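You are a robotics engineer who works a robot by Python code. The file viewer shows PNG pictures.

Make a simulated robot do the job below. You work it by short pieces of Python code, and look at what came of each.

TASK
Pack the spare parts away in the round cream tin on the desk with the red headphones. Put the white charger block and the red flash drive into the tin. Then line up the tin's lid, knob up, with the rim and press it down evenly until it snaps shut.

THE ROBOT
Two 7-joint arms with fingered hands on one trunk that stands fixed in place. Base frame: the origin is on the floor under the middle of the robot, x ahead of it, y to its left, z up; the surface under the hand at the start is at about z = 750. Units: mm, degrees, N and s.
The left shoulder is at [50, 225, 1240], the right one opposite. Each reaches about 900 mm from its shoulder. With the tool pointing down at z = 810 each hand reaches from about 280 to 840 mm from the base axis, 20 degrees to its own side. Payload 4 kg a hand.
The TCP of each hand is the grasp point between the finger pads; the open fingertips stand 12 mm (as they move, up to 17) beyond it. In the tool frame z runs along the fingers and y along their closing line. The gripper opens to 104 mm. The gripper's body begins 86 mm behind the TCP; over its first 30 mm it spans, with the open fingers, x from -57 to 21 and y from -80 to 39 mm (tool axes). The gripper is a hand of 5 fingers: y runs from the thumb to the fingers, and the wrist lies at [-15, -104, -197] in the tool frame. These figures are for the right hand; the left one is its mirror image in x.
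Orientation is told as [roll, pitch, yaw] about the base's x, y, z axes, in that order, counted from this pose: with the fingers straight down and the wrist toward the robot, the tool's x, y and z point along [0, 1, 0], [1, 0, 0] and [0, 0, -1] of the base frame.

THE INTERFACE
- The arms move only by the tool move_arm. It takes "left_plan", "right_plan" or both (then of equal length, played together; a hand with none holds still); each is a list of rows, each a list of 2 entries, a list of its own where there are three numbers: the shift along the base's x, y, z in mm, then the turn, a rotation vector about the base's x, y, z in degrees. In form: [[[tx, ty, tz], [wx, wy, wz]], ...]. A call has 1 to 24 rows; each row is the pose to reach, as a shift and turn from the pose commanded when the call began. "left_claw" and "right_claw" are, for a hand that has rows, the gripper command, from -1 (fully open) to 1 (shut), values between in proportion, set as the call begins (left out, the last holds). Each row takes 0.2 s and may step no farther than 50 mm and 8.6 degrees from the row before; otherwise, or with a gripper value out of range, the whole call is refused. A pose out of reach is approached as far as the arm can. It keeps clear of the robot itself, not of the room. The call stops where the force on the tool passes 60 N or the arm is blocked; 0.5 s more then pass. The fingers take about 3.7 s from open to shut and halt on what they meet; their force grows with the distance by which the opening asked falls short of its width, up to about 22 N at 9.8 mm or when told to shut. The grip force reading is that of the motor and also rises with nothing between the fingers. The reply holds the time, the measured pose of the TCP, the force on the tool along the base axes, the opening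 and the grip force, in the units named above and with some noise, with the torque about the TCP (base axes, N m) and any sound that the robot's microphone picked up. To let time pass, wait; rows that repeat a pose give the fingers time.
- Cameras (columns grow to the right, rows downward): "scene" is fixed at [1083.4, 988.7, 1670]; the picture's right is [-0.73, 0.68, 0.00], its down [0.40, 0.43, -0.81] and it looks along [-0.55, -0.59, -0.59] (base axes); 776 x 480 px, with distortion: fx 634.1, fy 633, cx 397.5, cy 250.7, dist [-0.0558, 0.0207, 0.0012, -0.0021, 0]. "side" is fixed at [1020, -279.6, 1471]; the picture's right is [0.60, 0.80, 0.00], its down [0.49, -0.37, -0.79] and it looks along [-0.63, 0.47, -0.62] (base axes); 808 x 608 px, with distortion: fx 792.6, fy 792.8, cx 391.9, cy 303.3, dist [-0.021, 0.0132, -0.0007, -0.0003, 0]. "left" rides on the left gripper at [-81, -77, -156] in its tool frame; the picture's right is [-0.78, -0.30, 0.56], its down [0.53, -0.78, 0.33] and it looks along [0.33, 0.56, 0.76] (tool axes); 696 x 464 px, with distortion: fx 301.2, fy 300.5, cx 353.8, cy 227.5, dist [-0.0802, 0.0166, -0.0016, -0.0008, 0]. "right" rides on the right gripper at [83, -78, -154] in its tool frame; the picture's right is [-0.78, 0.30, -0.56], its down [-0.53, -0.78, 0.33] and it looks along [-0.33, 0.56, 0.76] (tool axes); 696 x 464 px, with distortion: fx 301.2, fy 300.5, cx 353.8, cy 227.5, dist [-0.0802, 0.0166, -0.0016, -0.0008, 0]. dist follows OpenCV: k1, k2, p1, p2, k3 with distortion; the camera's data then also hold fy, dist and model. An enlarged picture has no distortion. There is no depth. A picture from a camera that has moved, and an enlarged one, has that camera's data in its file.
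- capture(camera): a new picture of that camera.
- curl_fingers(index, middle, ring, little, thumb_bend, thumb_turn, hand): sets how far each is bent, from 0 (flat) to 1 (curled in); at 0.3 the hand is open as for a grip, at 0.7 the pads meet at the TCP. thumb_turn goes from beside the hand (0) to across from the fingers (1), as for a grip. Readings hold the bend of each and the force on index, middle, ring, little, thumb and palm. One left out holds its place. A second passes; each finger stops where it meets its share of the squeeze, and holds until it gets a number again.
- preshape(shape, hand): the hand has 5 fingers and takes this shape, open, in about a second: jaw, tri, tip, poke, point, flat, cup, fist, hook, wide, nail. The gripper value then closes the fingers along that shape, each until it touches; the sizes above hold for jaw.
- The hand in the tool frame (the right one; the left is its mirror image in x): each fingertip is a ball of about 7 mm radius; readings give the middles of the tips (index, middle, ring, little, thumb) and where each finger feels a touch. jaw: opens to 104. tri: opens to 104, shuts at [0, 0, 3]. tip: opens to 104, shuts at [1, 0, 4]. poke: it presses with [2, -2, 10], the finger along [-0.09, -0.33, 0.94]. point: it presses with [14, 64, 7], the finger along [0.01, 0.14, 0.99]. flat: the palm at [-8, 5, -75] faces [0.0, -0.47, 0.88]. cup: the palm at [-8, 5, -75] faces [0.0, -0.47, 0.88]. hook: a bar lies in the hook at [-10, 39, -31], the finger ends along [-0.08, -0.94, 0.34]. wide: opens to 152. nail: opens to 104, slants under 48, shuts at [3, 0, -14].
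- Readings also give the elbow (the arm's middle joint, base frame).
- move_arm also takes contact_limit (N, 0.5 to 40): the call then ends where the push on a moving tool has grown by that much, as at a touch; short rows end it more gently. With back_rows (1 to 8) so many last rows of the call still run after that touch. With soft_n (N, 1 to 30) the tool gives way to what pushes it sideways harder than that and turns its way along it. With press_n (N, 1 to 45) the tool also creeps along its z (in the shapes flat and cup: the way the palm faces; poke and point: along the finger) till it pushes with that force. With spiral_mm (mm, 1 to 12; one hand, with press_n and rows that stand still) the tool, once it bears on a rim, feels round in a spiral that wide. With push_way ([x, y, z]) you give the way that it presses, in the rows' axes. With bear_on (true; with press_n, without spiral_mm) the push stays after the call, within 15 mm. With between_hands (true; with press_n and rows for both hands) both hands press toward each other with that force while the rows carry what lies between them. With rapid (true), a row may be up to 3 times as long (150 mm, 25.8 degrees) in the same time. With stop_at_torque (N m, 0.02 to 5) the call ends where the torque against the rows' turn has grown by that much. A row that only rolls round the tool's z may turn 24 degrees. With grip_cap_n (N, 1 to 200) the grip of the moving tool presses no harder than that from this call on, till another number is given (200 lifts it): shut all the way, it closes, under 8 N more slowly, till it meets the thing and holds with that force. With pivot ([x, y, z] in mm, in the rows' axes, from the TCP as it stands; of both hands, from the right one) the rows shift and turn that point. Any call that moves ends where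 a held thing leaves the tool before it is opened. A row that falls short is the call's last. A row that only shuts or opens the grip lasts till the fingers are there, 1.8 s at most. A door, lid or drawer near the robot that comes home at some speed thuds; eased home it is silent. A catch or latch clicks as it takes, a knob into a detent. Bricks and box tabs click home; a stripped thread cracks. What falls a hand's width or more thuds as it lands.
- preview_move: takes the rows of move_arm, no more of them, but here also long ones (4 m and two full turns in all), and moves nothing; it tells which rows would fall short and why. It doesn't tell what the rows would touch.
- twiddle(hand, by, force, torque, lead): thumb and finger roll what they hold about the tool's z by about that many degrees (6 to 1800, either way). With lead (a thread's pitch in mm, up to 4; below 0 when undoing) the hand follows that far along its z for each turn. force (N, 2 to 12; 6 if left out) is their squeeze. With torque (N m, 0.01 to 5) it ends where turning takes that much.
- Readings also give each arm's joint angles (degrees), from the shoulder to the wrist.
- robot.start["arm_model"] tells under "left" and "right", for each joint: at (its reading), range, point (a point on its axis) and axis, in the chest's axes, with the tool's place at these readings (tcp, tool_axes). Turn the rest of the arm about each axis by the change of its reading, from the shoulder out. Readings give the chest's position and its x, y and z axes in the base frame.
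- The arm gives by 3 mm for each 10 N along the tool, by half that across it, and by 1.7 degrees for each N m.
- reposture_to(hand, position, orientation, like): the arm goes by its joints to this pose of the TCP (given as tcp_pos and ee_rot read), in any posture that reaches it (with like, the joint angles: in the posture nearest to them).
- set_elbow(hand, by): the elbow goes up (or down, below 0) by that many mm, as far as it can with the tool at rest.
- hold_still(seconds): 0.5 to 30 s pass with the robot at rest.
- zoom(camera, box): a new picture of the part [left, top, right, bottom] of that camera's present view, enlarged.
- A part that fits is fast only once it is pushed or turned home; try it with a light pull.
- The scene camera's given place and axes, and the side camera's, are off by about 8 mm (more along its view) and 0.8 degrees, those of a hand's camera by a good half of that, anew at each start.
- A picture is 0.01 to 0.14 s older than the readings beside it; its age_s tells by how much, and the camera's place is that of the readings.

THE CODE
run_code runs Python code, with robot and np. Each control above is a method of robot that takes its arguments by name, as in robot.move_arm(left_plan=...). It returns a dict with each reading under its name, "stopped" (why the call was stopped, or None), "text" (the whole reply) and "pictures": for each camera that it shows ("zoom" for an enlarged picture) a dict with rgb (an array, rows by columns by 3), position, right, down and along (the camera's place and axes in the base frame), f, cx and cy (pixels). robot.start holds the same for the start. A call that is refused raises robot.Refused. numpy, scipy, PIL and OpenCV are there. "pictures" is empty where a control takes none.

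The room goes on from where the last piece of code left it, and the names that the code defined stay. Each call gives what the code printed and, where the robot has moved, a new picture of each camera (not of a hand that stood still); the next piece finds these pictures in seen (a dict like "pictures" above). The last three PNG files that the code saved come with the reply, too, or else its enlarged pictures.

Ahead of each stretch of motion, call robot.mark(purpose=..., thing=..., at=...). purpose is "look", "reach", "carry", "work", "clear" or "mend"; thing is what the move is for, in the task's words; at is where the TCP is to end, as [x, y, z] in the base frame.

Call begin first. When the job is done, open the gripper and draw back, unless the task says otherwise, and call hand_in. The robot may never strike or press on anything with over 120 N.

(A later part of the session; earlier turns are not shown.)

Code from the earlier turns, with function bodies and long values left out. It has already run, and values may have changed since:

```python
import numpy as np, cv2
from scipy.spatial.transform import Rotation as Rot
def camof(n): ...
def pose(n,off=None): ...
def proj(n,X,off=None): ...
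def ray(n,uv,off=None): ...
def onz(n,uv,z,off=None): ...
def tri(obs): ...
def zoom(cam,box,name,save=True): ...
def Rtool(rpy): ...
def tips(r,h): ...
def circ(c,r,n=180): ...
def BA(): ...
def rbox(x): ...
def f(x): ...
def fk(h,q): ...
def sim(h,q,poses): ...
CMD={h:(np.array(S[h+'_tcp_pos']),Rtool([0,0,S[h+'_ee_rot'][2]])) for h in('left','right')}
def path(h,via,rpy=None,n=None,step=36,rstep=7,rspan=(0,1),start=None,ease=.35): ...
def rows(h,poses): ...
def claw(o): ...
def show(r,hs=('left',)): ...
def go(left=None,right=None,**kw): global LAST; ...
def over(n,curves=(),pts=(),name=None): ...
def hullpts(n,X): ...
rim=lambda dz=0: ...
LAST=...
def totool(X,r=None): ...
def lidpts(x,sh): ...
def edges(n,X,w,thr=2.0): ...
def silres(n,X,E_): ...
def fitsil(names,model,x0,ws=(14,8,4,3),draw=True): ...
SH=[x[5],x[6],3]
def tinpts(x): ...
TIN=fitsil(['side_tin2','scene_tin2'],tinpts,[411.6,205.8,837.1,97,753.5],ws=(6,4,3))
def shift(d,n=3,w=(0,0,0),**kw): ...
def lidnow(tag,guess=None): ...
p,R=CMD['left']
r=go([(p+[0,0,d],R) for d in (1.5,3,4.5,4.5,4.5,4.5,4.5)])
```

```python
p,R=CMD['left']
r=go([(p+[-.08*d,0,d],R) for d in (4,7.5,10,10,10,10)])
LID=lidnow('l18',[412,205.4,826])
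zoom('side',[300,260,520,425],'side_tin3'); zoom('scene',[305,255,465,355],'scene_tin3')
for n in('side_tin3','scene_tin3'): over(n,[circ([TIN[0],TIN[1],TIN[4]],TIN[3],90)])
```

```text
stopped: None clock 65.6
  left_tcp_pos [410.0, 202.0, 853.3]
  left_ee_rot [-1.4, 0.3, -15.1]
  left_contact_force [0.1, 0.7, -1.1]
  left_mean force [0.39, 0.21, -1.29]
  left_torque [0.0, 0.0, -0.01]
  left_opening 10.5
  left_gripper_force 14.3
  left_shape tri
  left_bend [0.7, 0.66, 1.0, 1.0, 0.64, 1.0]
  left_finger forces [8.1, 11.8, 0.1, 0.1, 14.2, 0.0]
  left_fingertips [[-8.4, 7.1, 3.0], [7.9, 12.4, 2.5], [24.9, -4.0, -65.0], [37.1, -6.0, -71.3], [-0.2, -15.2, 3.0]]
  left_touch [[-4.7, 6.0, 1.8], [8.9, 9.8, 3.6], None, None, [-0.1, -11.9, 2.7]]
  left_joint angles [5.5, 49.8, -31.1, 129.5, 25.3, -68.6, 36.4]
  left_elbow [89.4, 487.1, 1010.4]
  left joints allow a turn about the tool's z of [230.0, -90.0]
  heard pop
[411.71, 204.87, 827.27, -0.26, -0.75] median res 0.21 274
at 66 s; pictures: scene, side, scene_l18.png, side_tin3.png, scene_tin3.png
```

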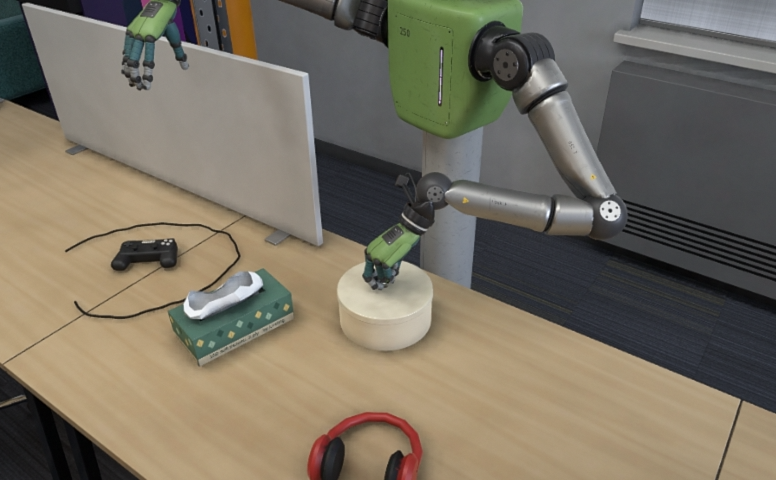

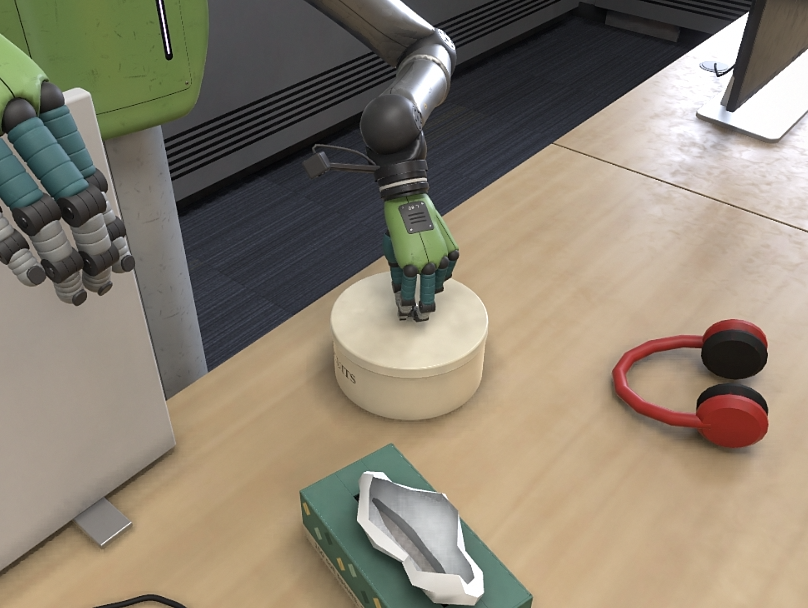

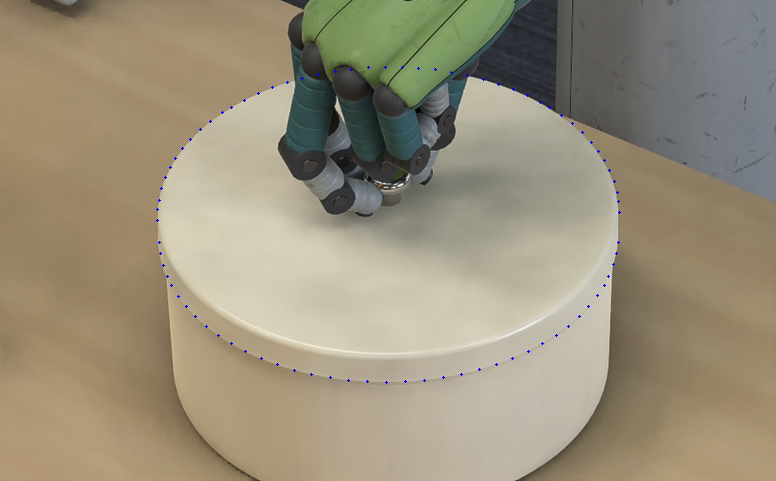

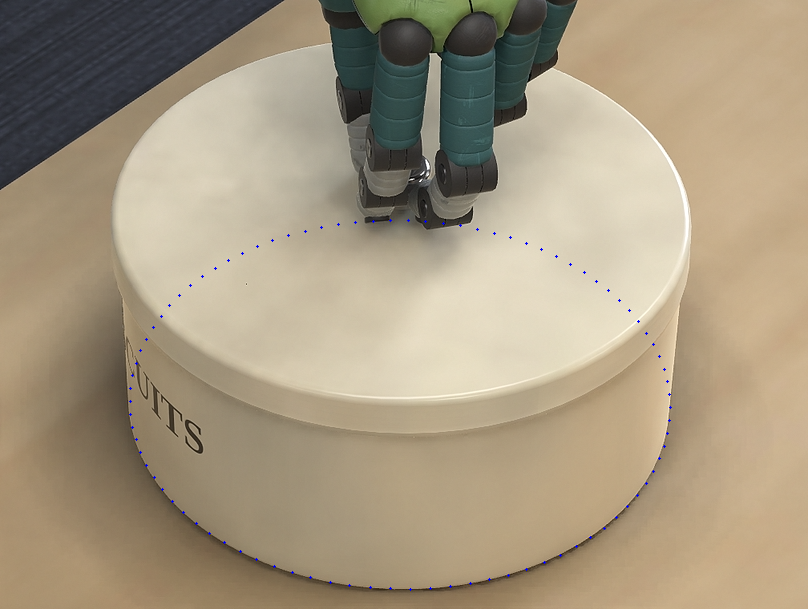

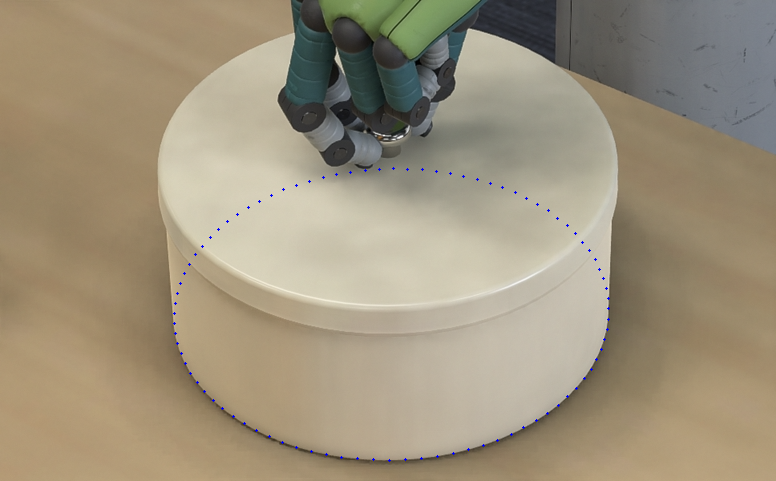

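```python
robot.mark(purpose='mend',thing="tin's lid",at=[410.3,202.6,880])
r=shift([0.2,0.6,27],n=4)
LID=lidnow('l19')
```

```text
stopped: None clock 66.8
  left_tcp_pos [410.1, 202.7, 879.9]
  left_ee_rot [-1.4, 0.3, -15.1]
  left_contact_force [-0.1, -0.3, -1.5]
  left_torque [0.0, -0.02, 0.01]
  left_opening 10.5
  left_gripper_force 13.7
  left_shape tri
  left_bend [0.7, 0.66, 1.0, 1.0, 0.64, 1.0]
  left_finger forces [8.0, 12.0, 0.1, 0.0, 14.3, 0.0]
  left_fingertips [[-8.4, 7.1, 3.0], [7.9, 12.4, 2.5], [24.9, -4.0, -65.0], [37.1, -6.0, -71.3], [-0.2, -15.2, 3.0]]
  left_touch [[-5.3, 6.1, 2.6], [9.0, 9.7, 4.0], None, None, [0.2, -12.2, 2.0]]
  left_joint angles [7.7, 50.9, -29.6, 132.3, 28.6, -72.2, 36.8]
  left_elbow [99.8, 489.7, 1015.5]
  left joints allow a turn about the tool's z of [230.0, -80.0]
[411.84, 205.93, 852.87, -0.6, -0.2] median res 0.11 275
at 67 s; pictures: scene, left, side, side_l19.png, scene_l19.png
```

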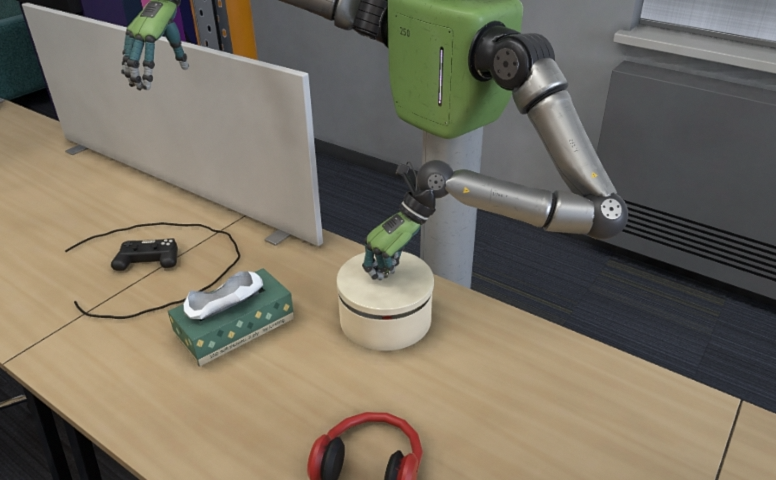

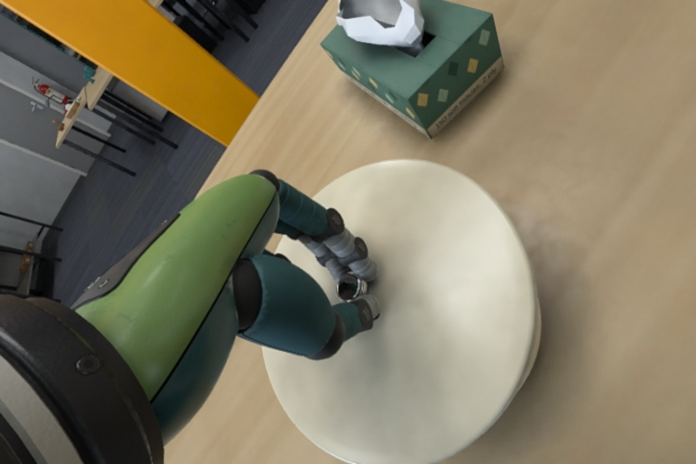

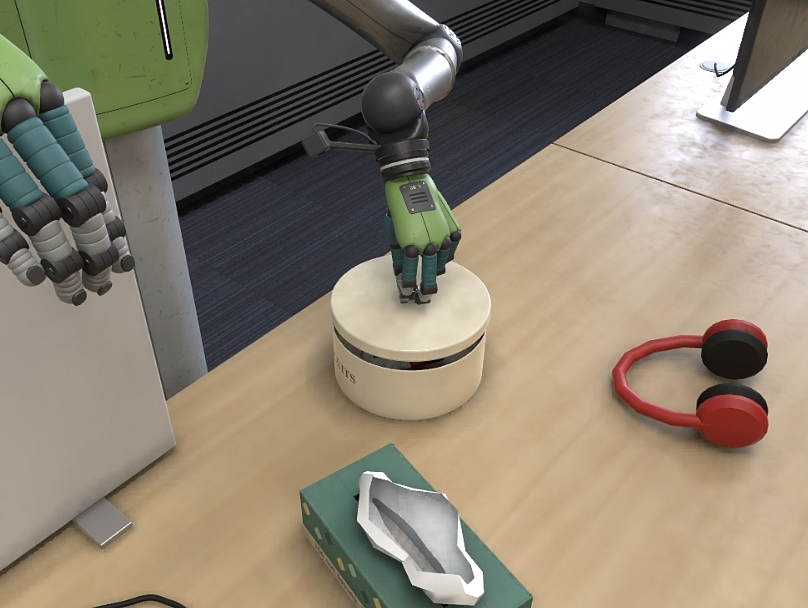

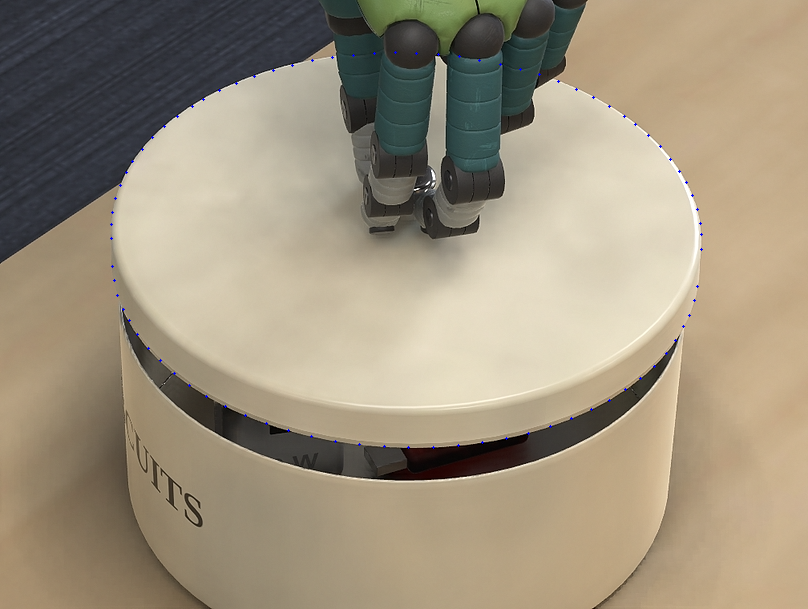

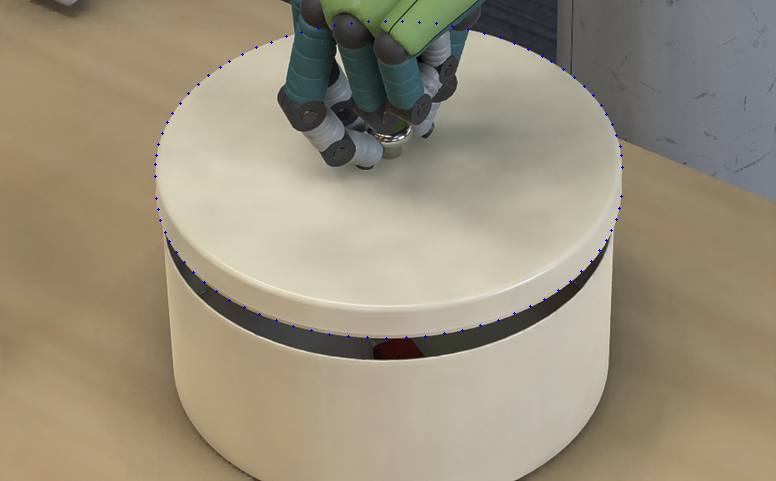

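```python
robot.mark(purpose='mend',thing="tin's lid",at=[410,202,850])
p,R=CMD['left']; R3=Rot.from_rotvec([0.6,0,0],degrees=True).as_matrix()@R
r=go([(p+[-0.1,-0.8,-d],R3) for d in (4,8,12,15,18,21,24,26,28,30,32,34)],contact_limit=6)
if r['left_tcp_pos'][2]<853.5:
    robot.mark(purpose='work',thing="tin's lid",at=[410,202,849])
    p,R=CMD['left']
    r=go([(p+[-min(1,.25*(i+1)),0,0],R) for i in range(12)],press_n=36,push_way=[0,0,-1])
LID=lidnow('l20',[412,205.4,825])
```

```text
stopped: stopped in row 12 (left hand): the force on the tool changed by as much as was asked; the commanded pose now lies on the row's line, as far along as the tool got clock 69.8
  left_tcp_pos [408.9, 201.7, 852.1]
  left_ee_rot [-0.8, 0.4, -15.2]
  left_contact_force [0.2, -1.1, 0.2]
  left_torque [-0.01, 0.05, -0.01]
  left_opening 10.5
  left_gripper_force 14.2
  left_shape tri
  left_bend [0.7, 0.66, 1.0, 1.0, 0.64, 1.0]
  left_finger forces [9.1, 11.6, 0.0, 0.0, 15.4, 0.1]
  left_fingertips [[-9.6, 7.1, 3.1], [7.1, 12.8, 3.3], [24.9, -4.0, -65.0], [37.1, -6.0, -71.3], [-0.2, -15.2, 3.0]]
  left_touch [[-5.2, 5.9, 3.0], [8.8, 10.1, 3.7], None, None, [-0.5, -12.6, 2.4]]
  left_joint angles [5.5, 49.5, -31.4, 129.5, 24.7, -69.2, 36.3]
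  left_elbow [91.4, 483.2, 1008.1]
  left joints allow a turn about the tool's z of [230.0, -90.0]
  stopped in row 12 (left hand) the force on the tool changed by as much as was asked; the commanded pose now lies on the row's line, as far along as the tool got
stopped: None clock 72.3
  left_tcp_pos [409.9, 203.1, 851.7]
  left_ee_rot [-0.8, 0.1, -15.2]
  left_contact_force [-1.9, 2.1, 36.0]
  left_mean force [-2.35, 2.77, 34.8]
  left_torque [0.0, 0.51, 0.01]
  left_opening 11.3
  left_gripper_force 14.0
  left_shape tri
  left_bend [0.7, 0.66, 1.0, 1.0, 0.63, 1.0]
  left_finger forces [14.8, 13.3, 0.1, 0.0, 41.5, 0.0]
  left_fingertips [[-7.7, 6.4, 2.5], [7.8, 11.9, 2.5], [24.9, -4.0, -65.0], [37.1, -6.0, -71.3], [0.5, -15.2, 1.8]]
  left_touch [[-5.1, 7.2, 5.8], [8.4, 9.5, 4.5], None, None, [-1.8, -15.6, 7.9]]
  left_joint angles [5.3, 49.5, -31.3, 129.1, 24.5, -68.4, 36.1]
  left_elbow [90.9, 483.7, 1007.4]
  left joints allow a turn about the tool's z of [230.0, -90.0]
  heard snap
[411.63, 205.35, 824.84, 0.23, -0.63] median res 0.17 268
at 72 s; pictures: scene, left, side, side_l20.png, scene_l20.png
```

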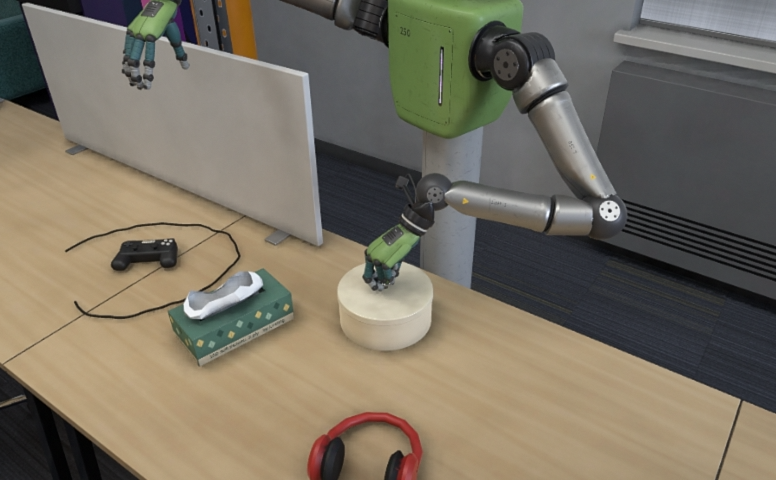

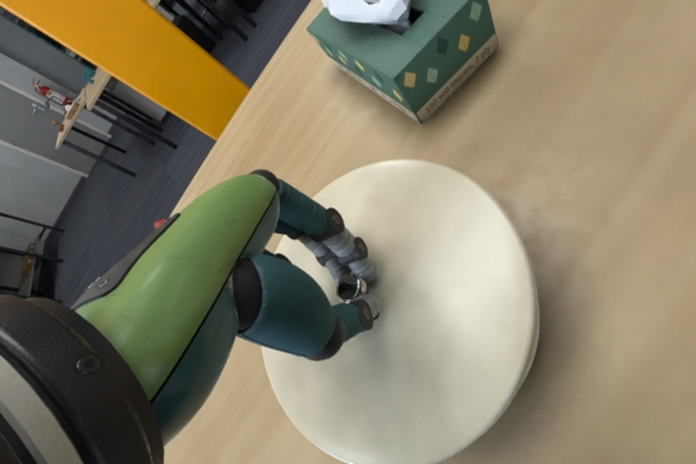

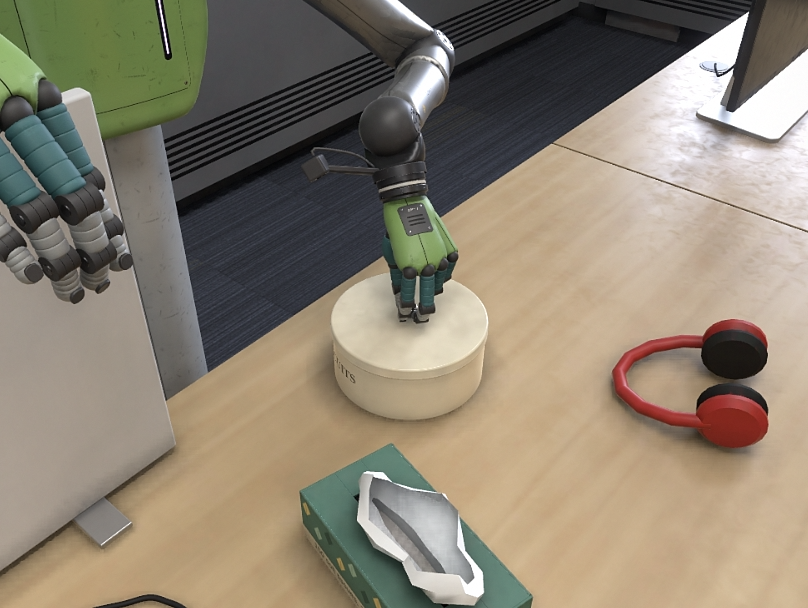

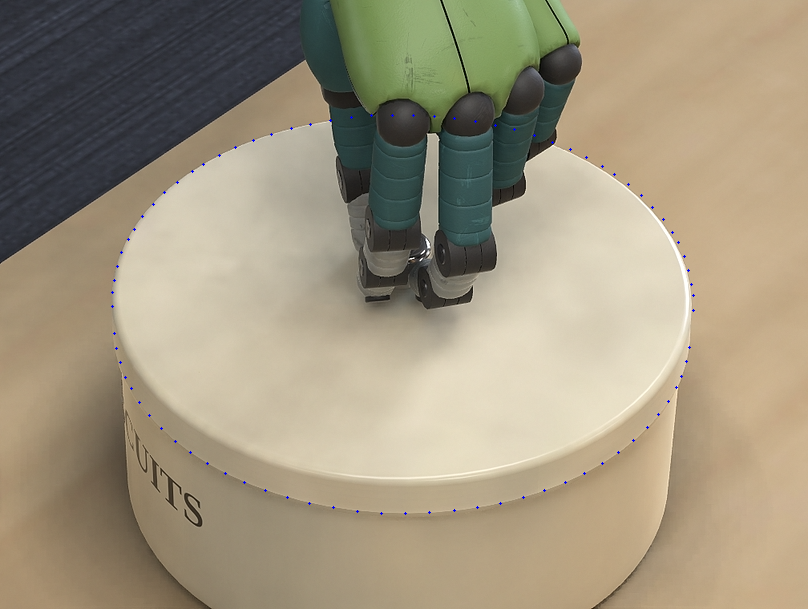

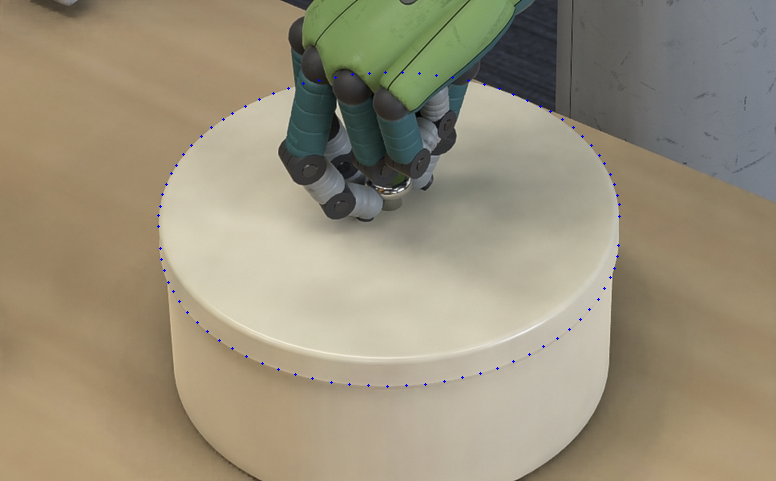

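```python
robot.mark(purpose='work',thing="tin's lid",at=[409.5,202.5,852.5])
def rel(ds,**kw):
    global LAST
    r=robot.move_arm(left_plan=[[[float(v) for v in d],[0,0,0]] for d in ds],**kw); LAST=r
    CMD['left']=(np.array(r['left_tcp_pos']),Rtool(r['left_ee_rot']))
    print(r['stopped'],r['left_tcp_pos'],r['left_contact_force'],r.get('left_mean force'),r['left_torque'],r['left_opening'],r['left_finger forces'],r.get('heard')); return r
r=rel([[0,0,5],[0,-.2,9]]+[[0,-.3,12]]*5)
F=r['left_mean force'][2]
if F>-1 and not r.get('heard'):
    d=(F+2.4)/3.3; print('step',d)
    r=rel([[0,0,d/2]]+[[0,0,d]]*5)
```

```text
None [409.5, 203.3, 851.9] [2.6, -1.8, 10.4] [2.96, -0.92, 10.01] [-0.05, 0.05, 0.01] 11.3 [12.6, 13.7, 0.0, 0.0, 19.4, 0.0] None
step 3.7606060606060607
None [409.4, 201.8, 850.6] [2.1, 0.2, 0.1] [2.49, -0.16, 0.02] [0.01, -0.01, -0.04] 10.7 [10.3, 13.1, 0.0, 0.1, 13.8, 0.0] None
at 75 s; pictures: scene, side
```

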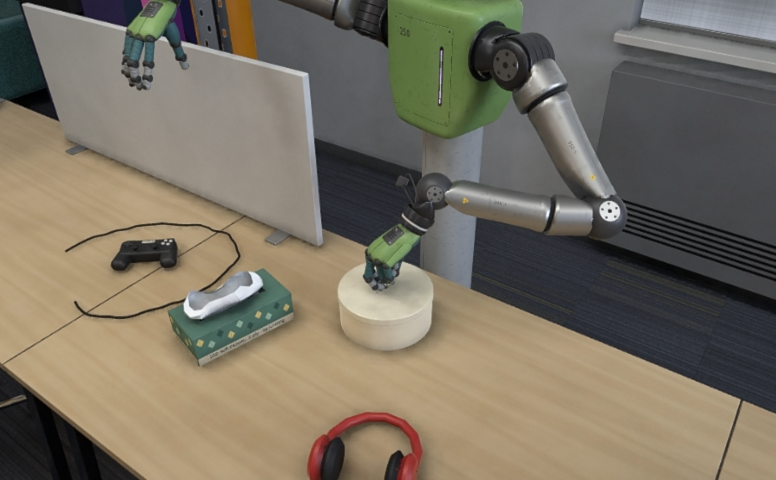

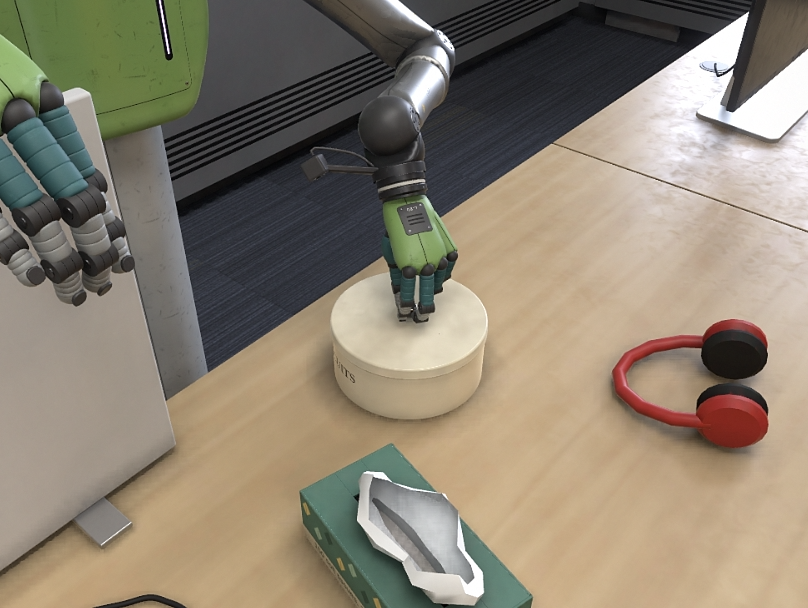

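```python
r=rel([[0.5,0,0.5]]+[[0.6,0,1.1]]*5)
LID=lidnow('l21',[412,205.4,825])
```

```text
None [409.5, 201.8, 850.6] [1.3, 0.6, -0.8] [0.54, -0.1, -0.12] [0.03, -0.01, 0.04] 10.7 [9.9, 12.7, 0.0, 0.0, 14.5, 0.1] None
[410.84, 205.42, 824.82, 0.08, -0.52] median res 0.2 272
at 76 s; pictures: scene, side, side_l21.png, scene_l21.png
```

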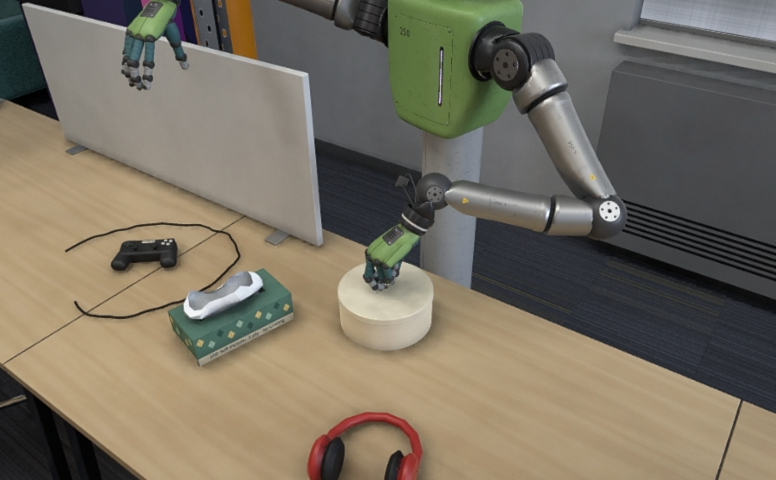

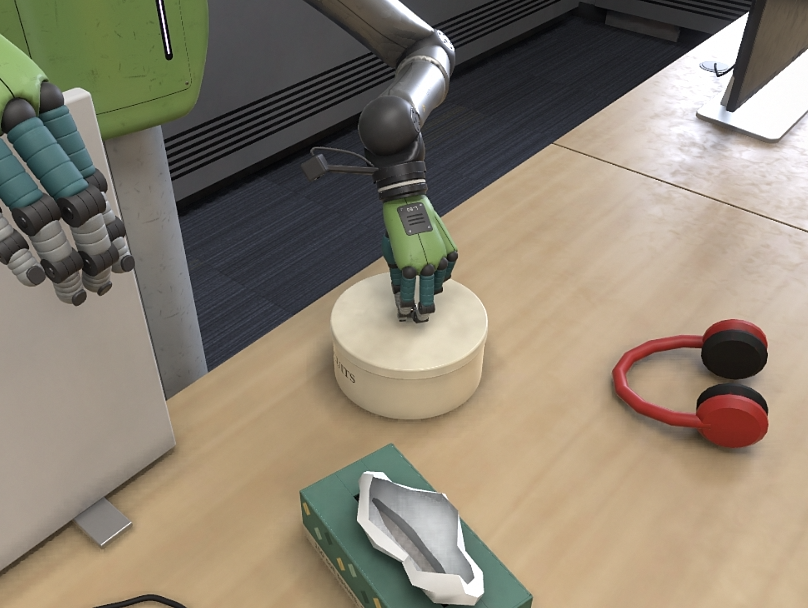

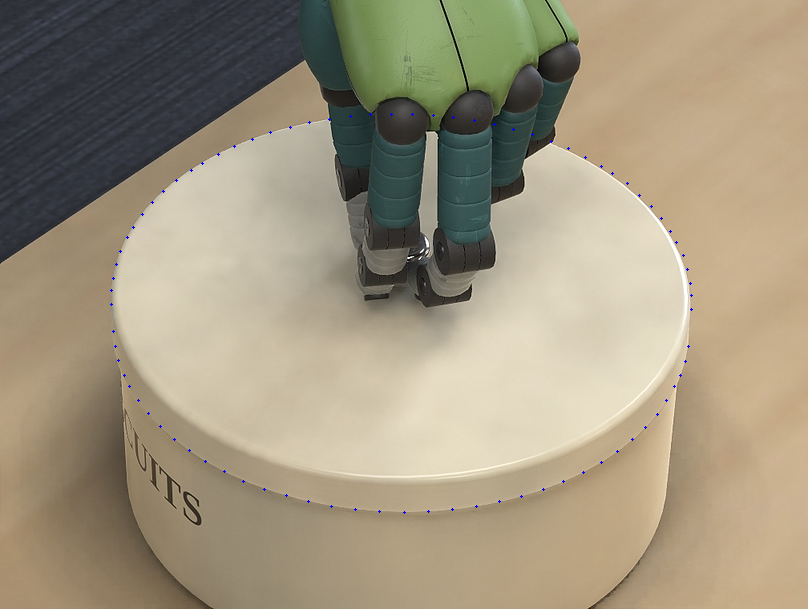

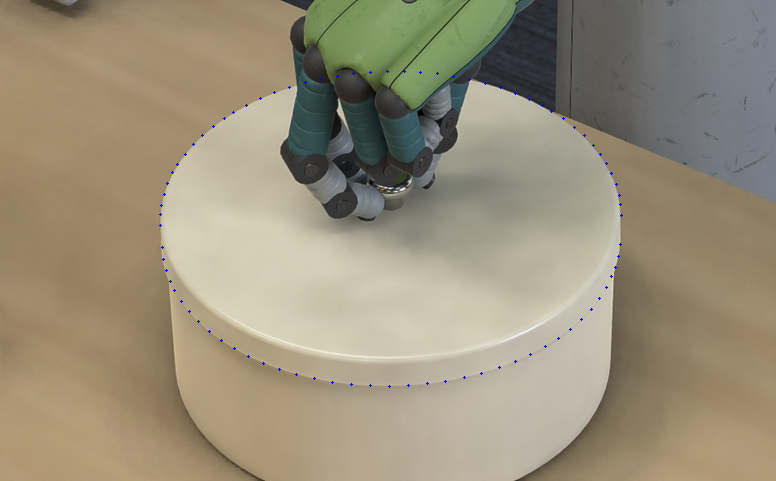

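```python
for i in range(3):
    r=rel([[0,0,1.0]]*5)
    if r.get('heard') or r['left_mean force'][2]<-2.0: break
LID=lidnow('l22',[411,205.4,825])
```

```text
None [409.5, 201.8, 850.6] [-1.0, 0.5, -3.1] [0.78, -0.09, -2.77] [0.01, -0.01, -0.02] 10.7 [9.0, 11.9, 0.0, 0.0, 13.4, 0.0] None
[410.76, 205.43, 824.77, 0.07, -0.51] median res 0.19 274
at 78 s; pictures: scene, side, side_l22.png, scene_l22.png
```

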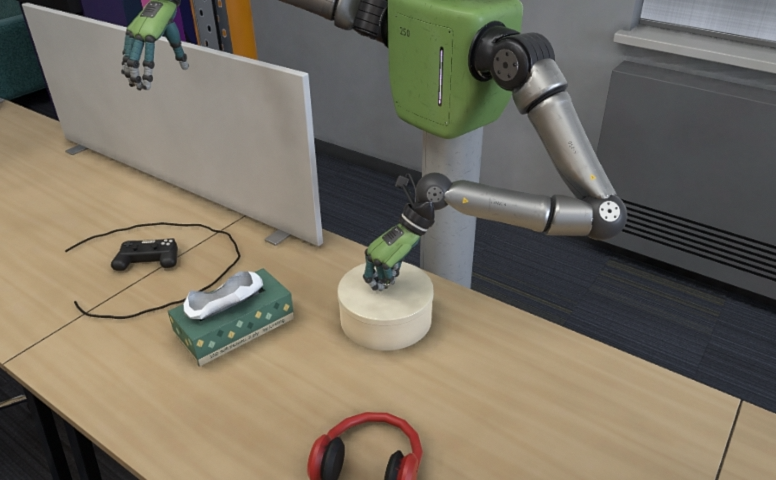

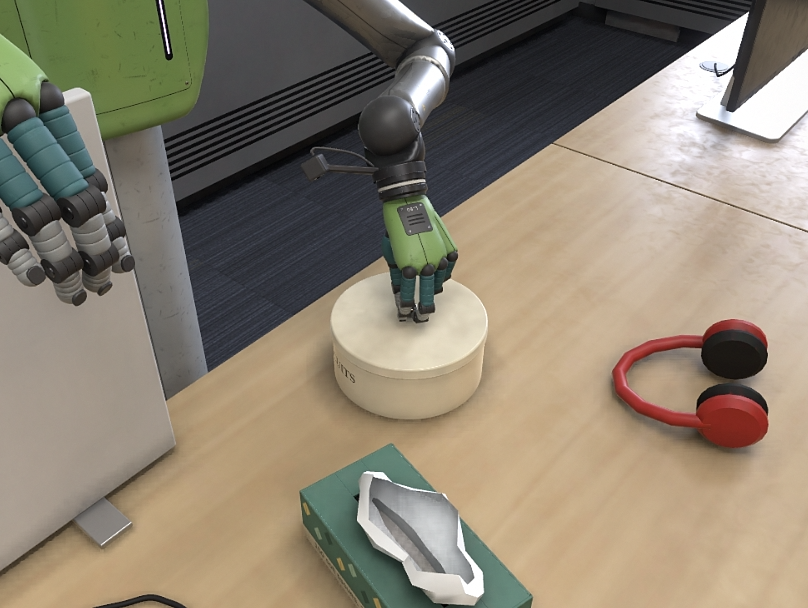

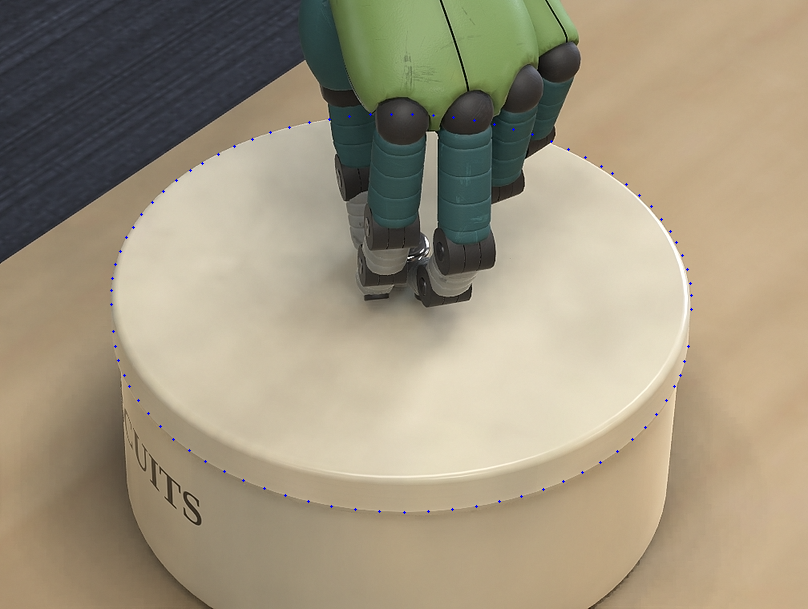

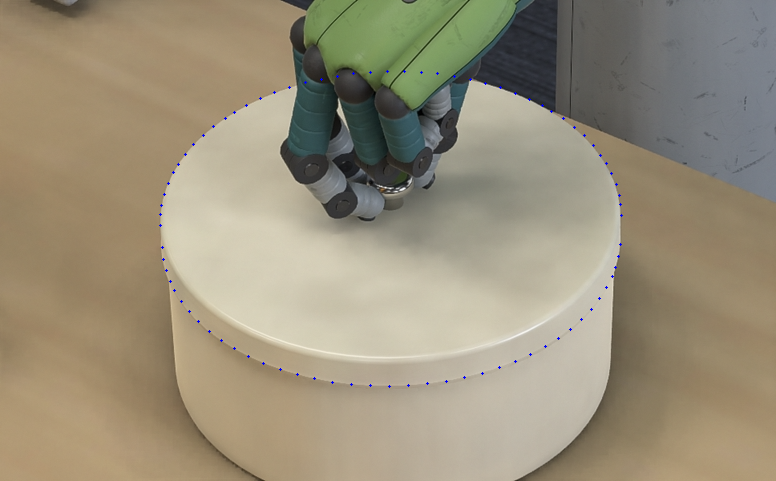

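```python
robot.mark(purpose='clear',thing="tin's lid",at=[440,290,1000])
r=rel([[0,0,-0.8]]*6,left_claw=claw(50))
if not r.get('heard') and r['left_opening']>35:
    p,R=CMD['left']
    r=go(path('left',[p+[0,0,90],[440,290,1000]],[0,0,-5],n=7))
    zoom('side',[300,260,520,425],'side_end'); zoom('scene',[305,255,465,355],'scene_end')
    LID=fitsil(['side_end','scene_end'],lambda x:lidpts(x,SH),[411,205.4,825,0,0],ws=(8,4,3),draw=False)
```

```text
None [409.1, 201.9, 852.3] [0.6, -0.9, 2.5] [0.74, -0.09, 1.6] [0.0, -0.09, -0.03] 50.6 [0.1, 2.5, 0.1, 0.1, 0.0, 0.0] None
stopped: None clock 82.0
  left_tcp_pos [440.4, 288.1, 998.9]
  left_ee_rot [-0.2, 0.5, -5.0]
  left_contact_force [0.2, -0.5, 0.4]
  left_torque [-0.02, 0.03, 0.04]
  left_opening 50.0
  left_gripper_force 0.0
  left_shape tri
  left_bend [0.51, 0.51, 0.95, 0.96, 0.5, 1.0]
  left_finger forces [0.0, 0.0, 0.1, 0.0, 0.1, 0.0]
  left_fingertips [[-9.7, 32.0, 3.7], [8.9, 32.0, 3.7], [24.6, -7.4, -54.7], [36.2, -8.3, -61.9], [-0.6, -33.7, 2.9]]
  left_joint angles [16.0, 60.6, -13.1, 133.6, 48.4, -84.3, 38.9]
  left_elbow [117.0, 529.6, 1077.1]
  left joints allow a turn about the tool's z of [220.0, -110.0]
[410.67, 205.35, 824.55, -0.02, -0.56] median res 0.23 312
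at 82 s; pictures: scene, left, side, side_end.png, scene_end.png
```

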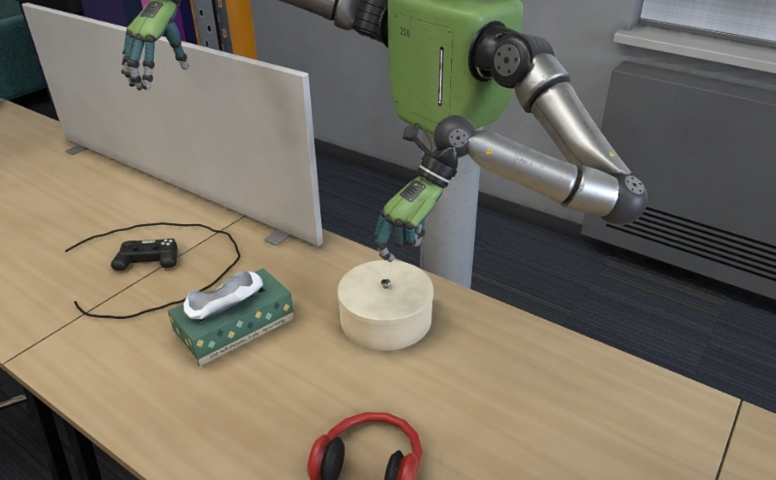

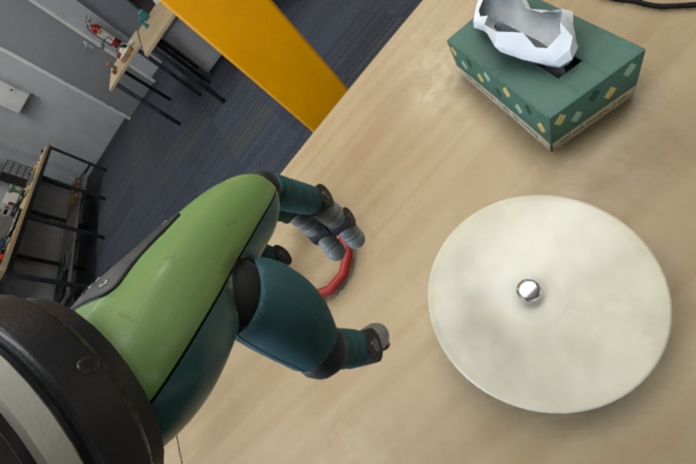

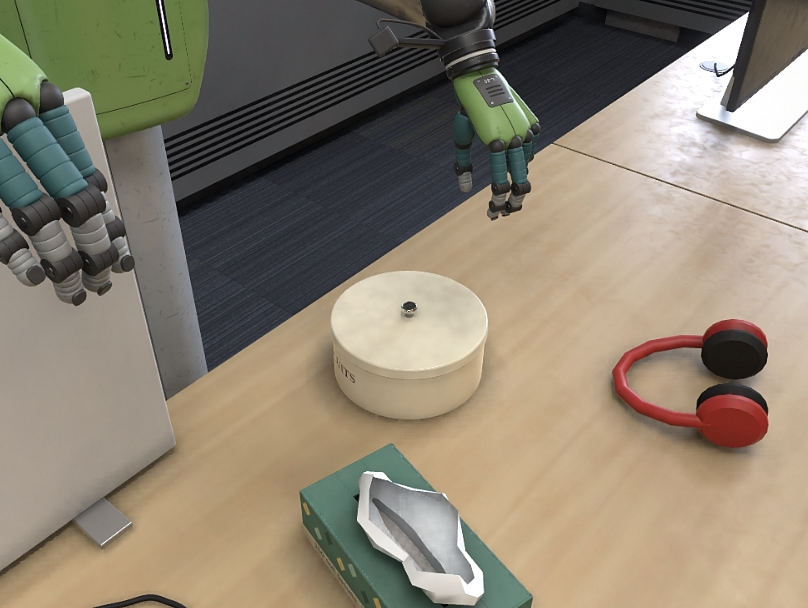

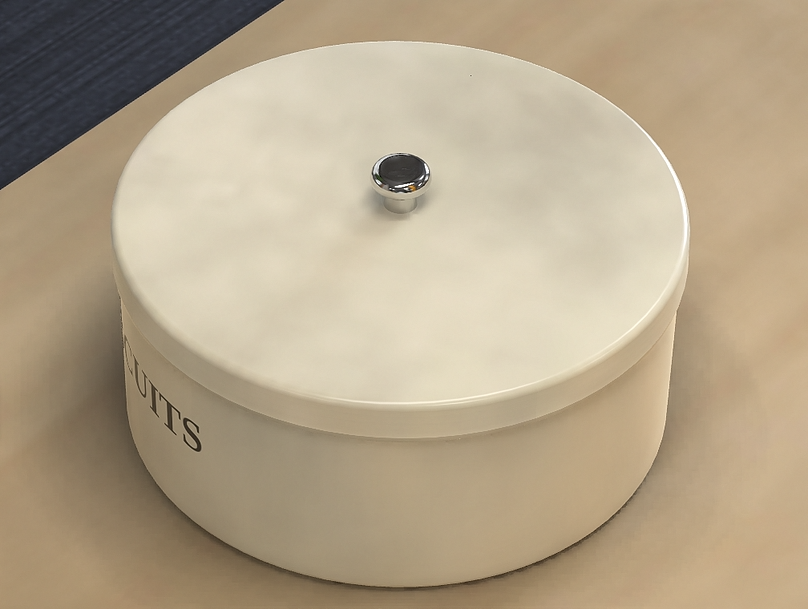

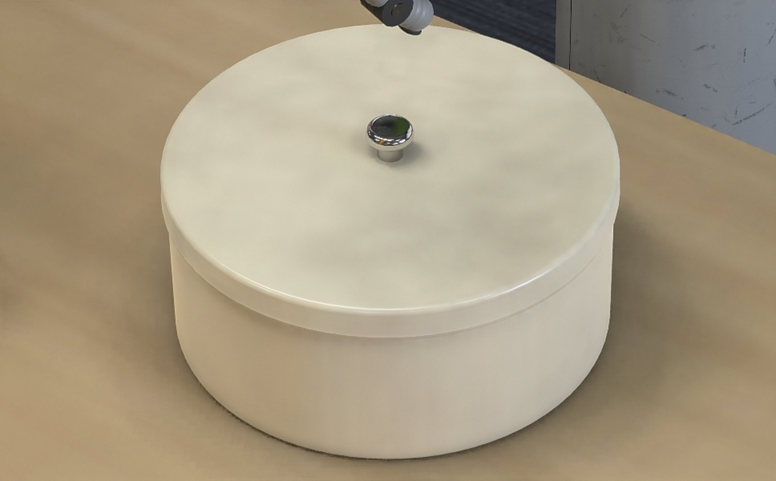

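Request:
hand_in()

```text
Handed in.
```

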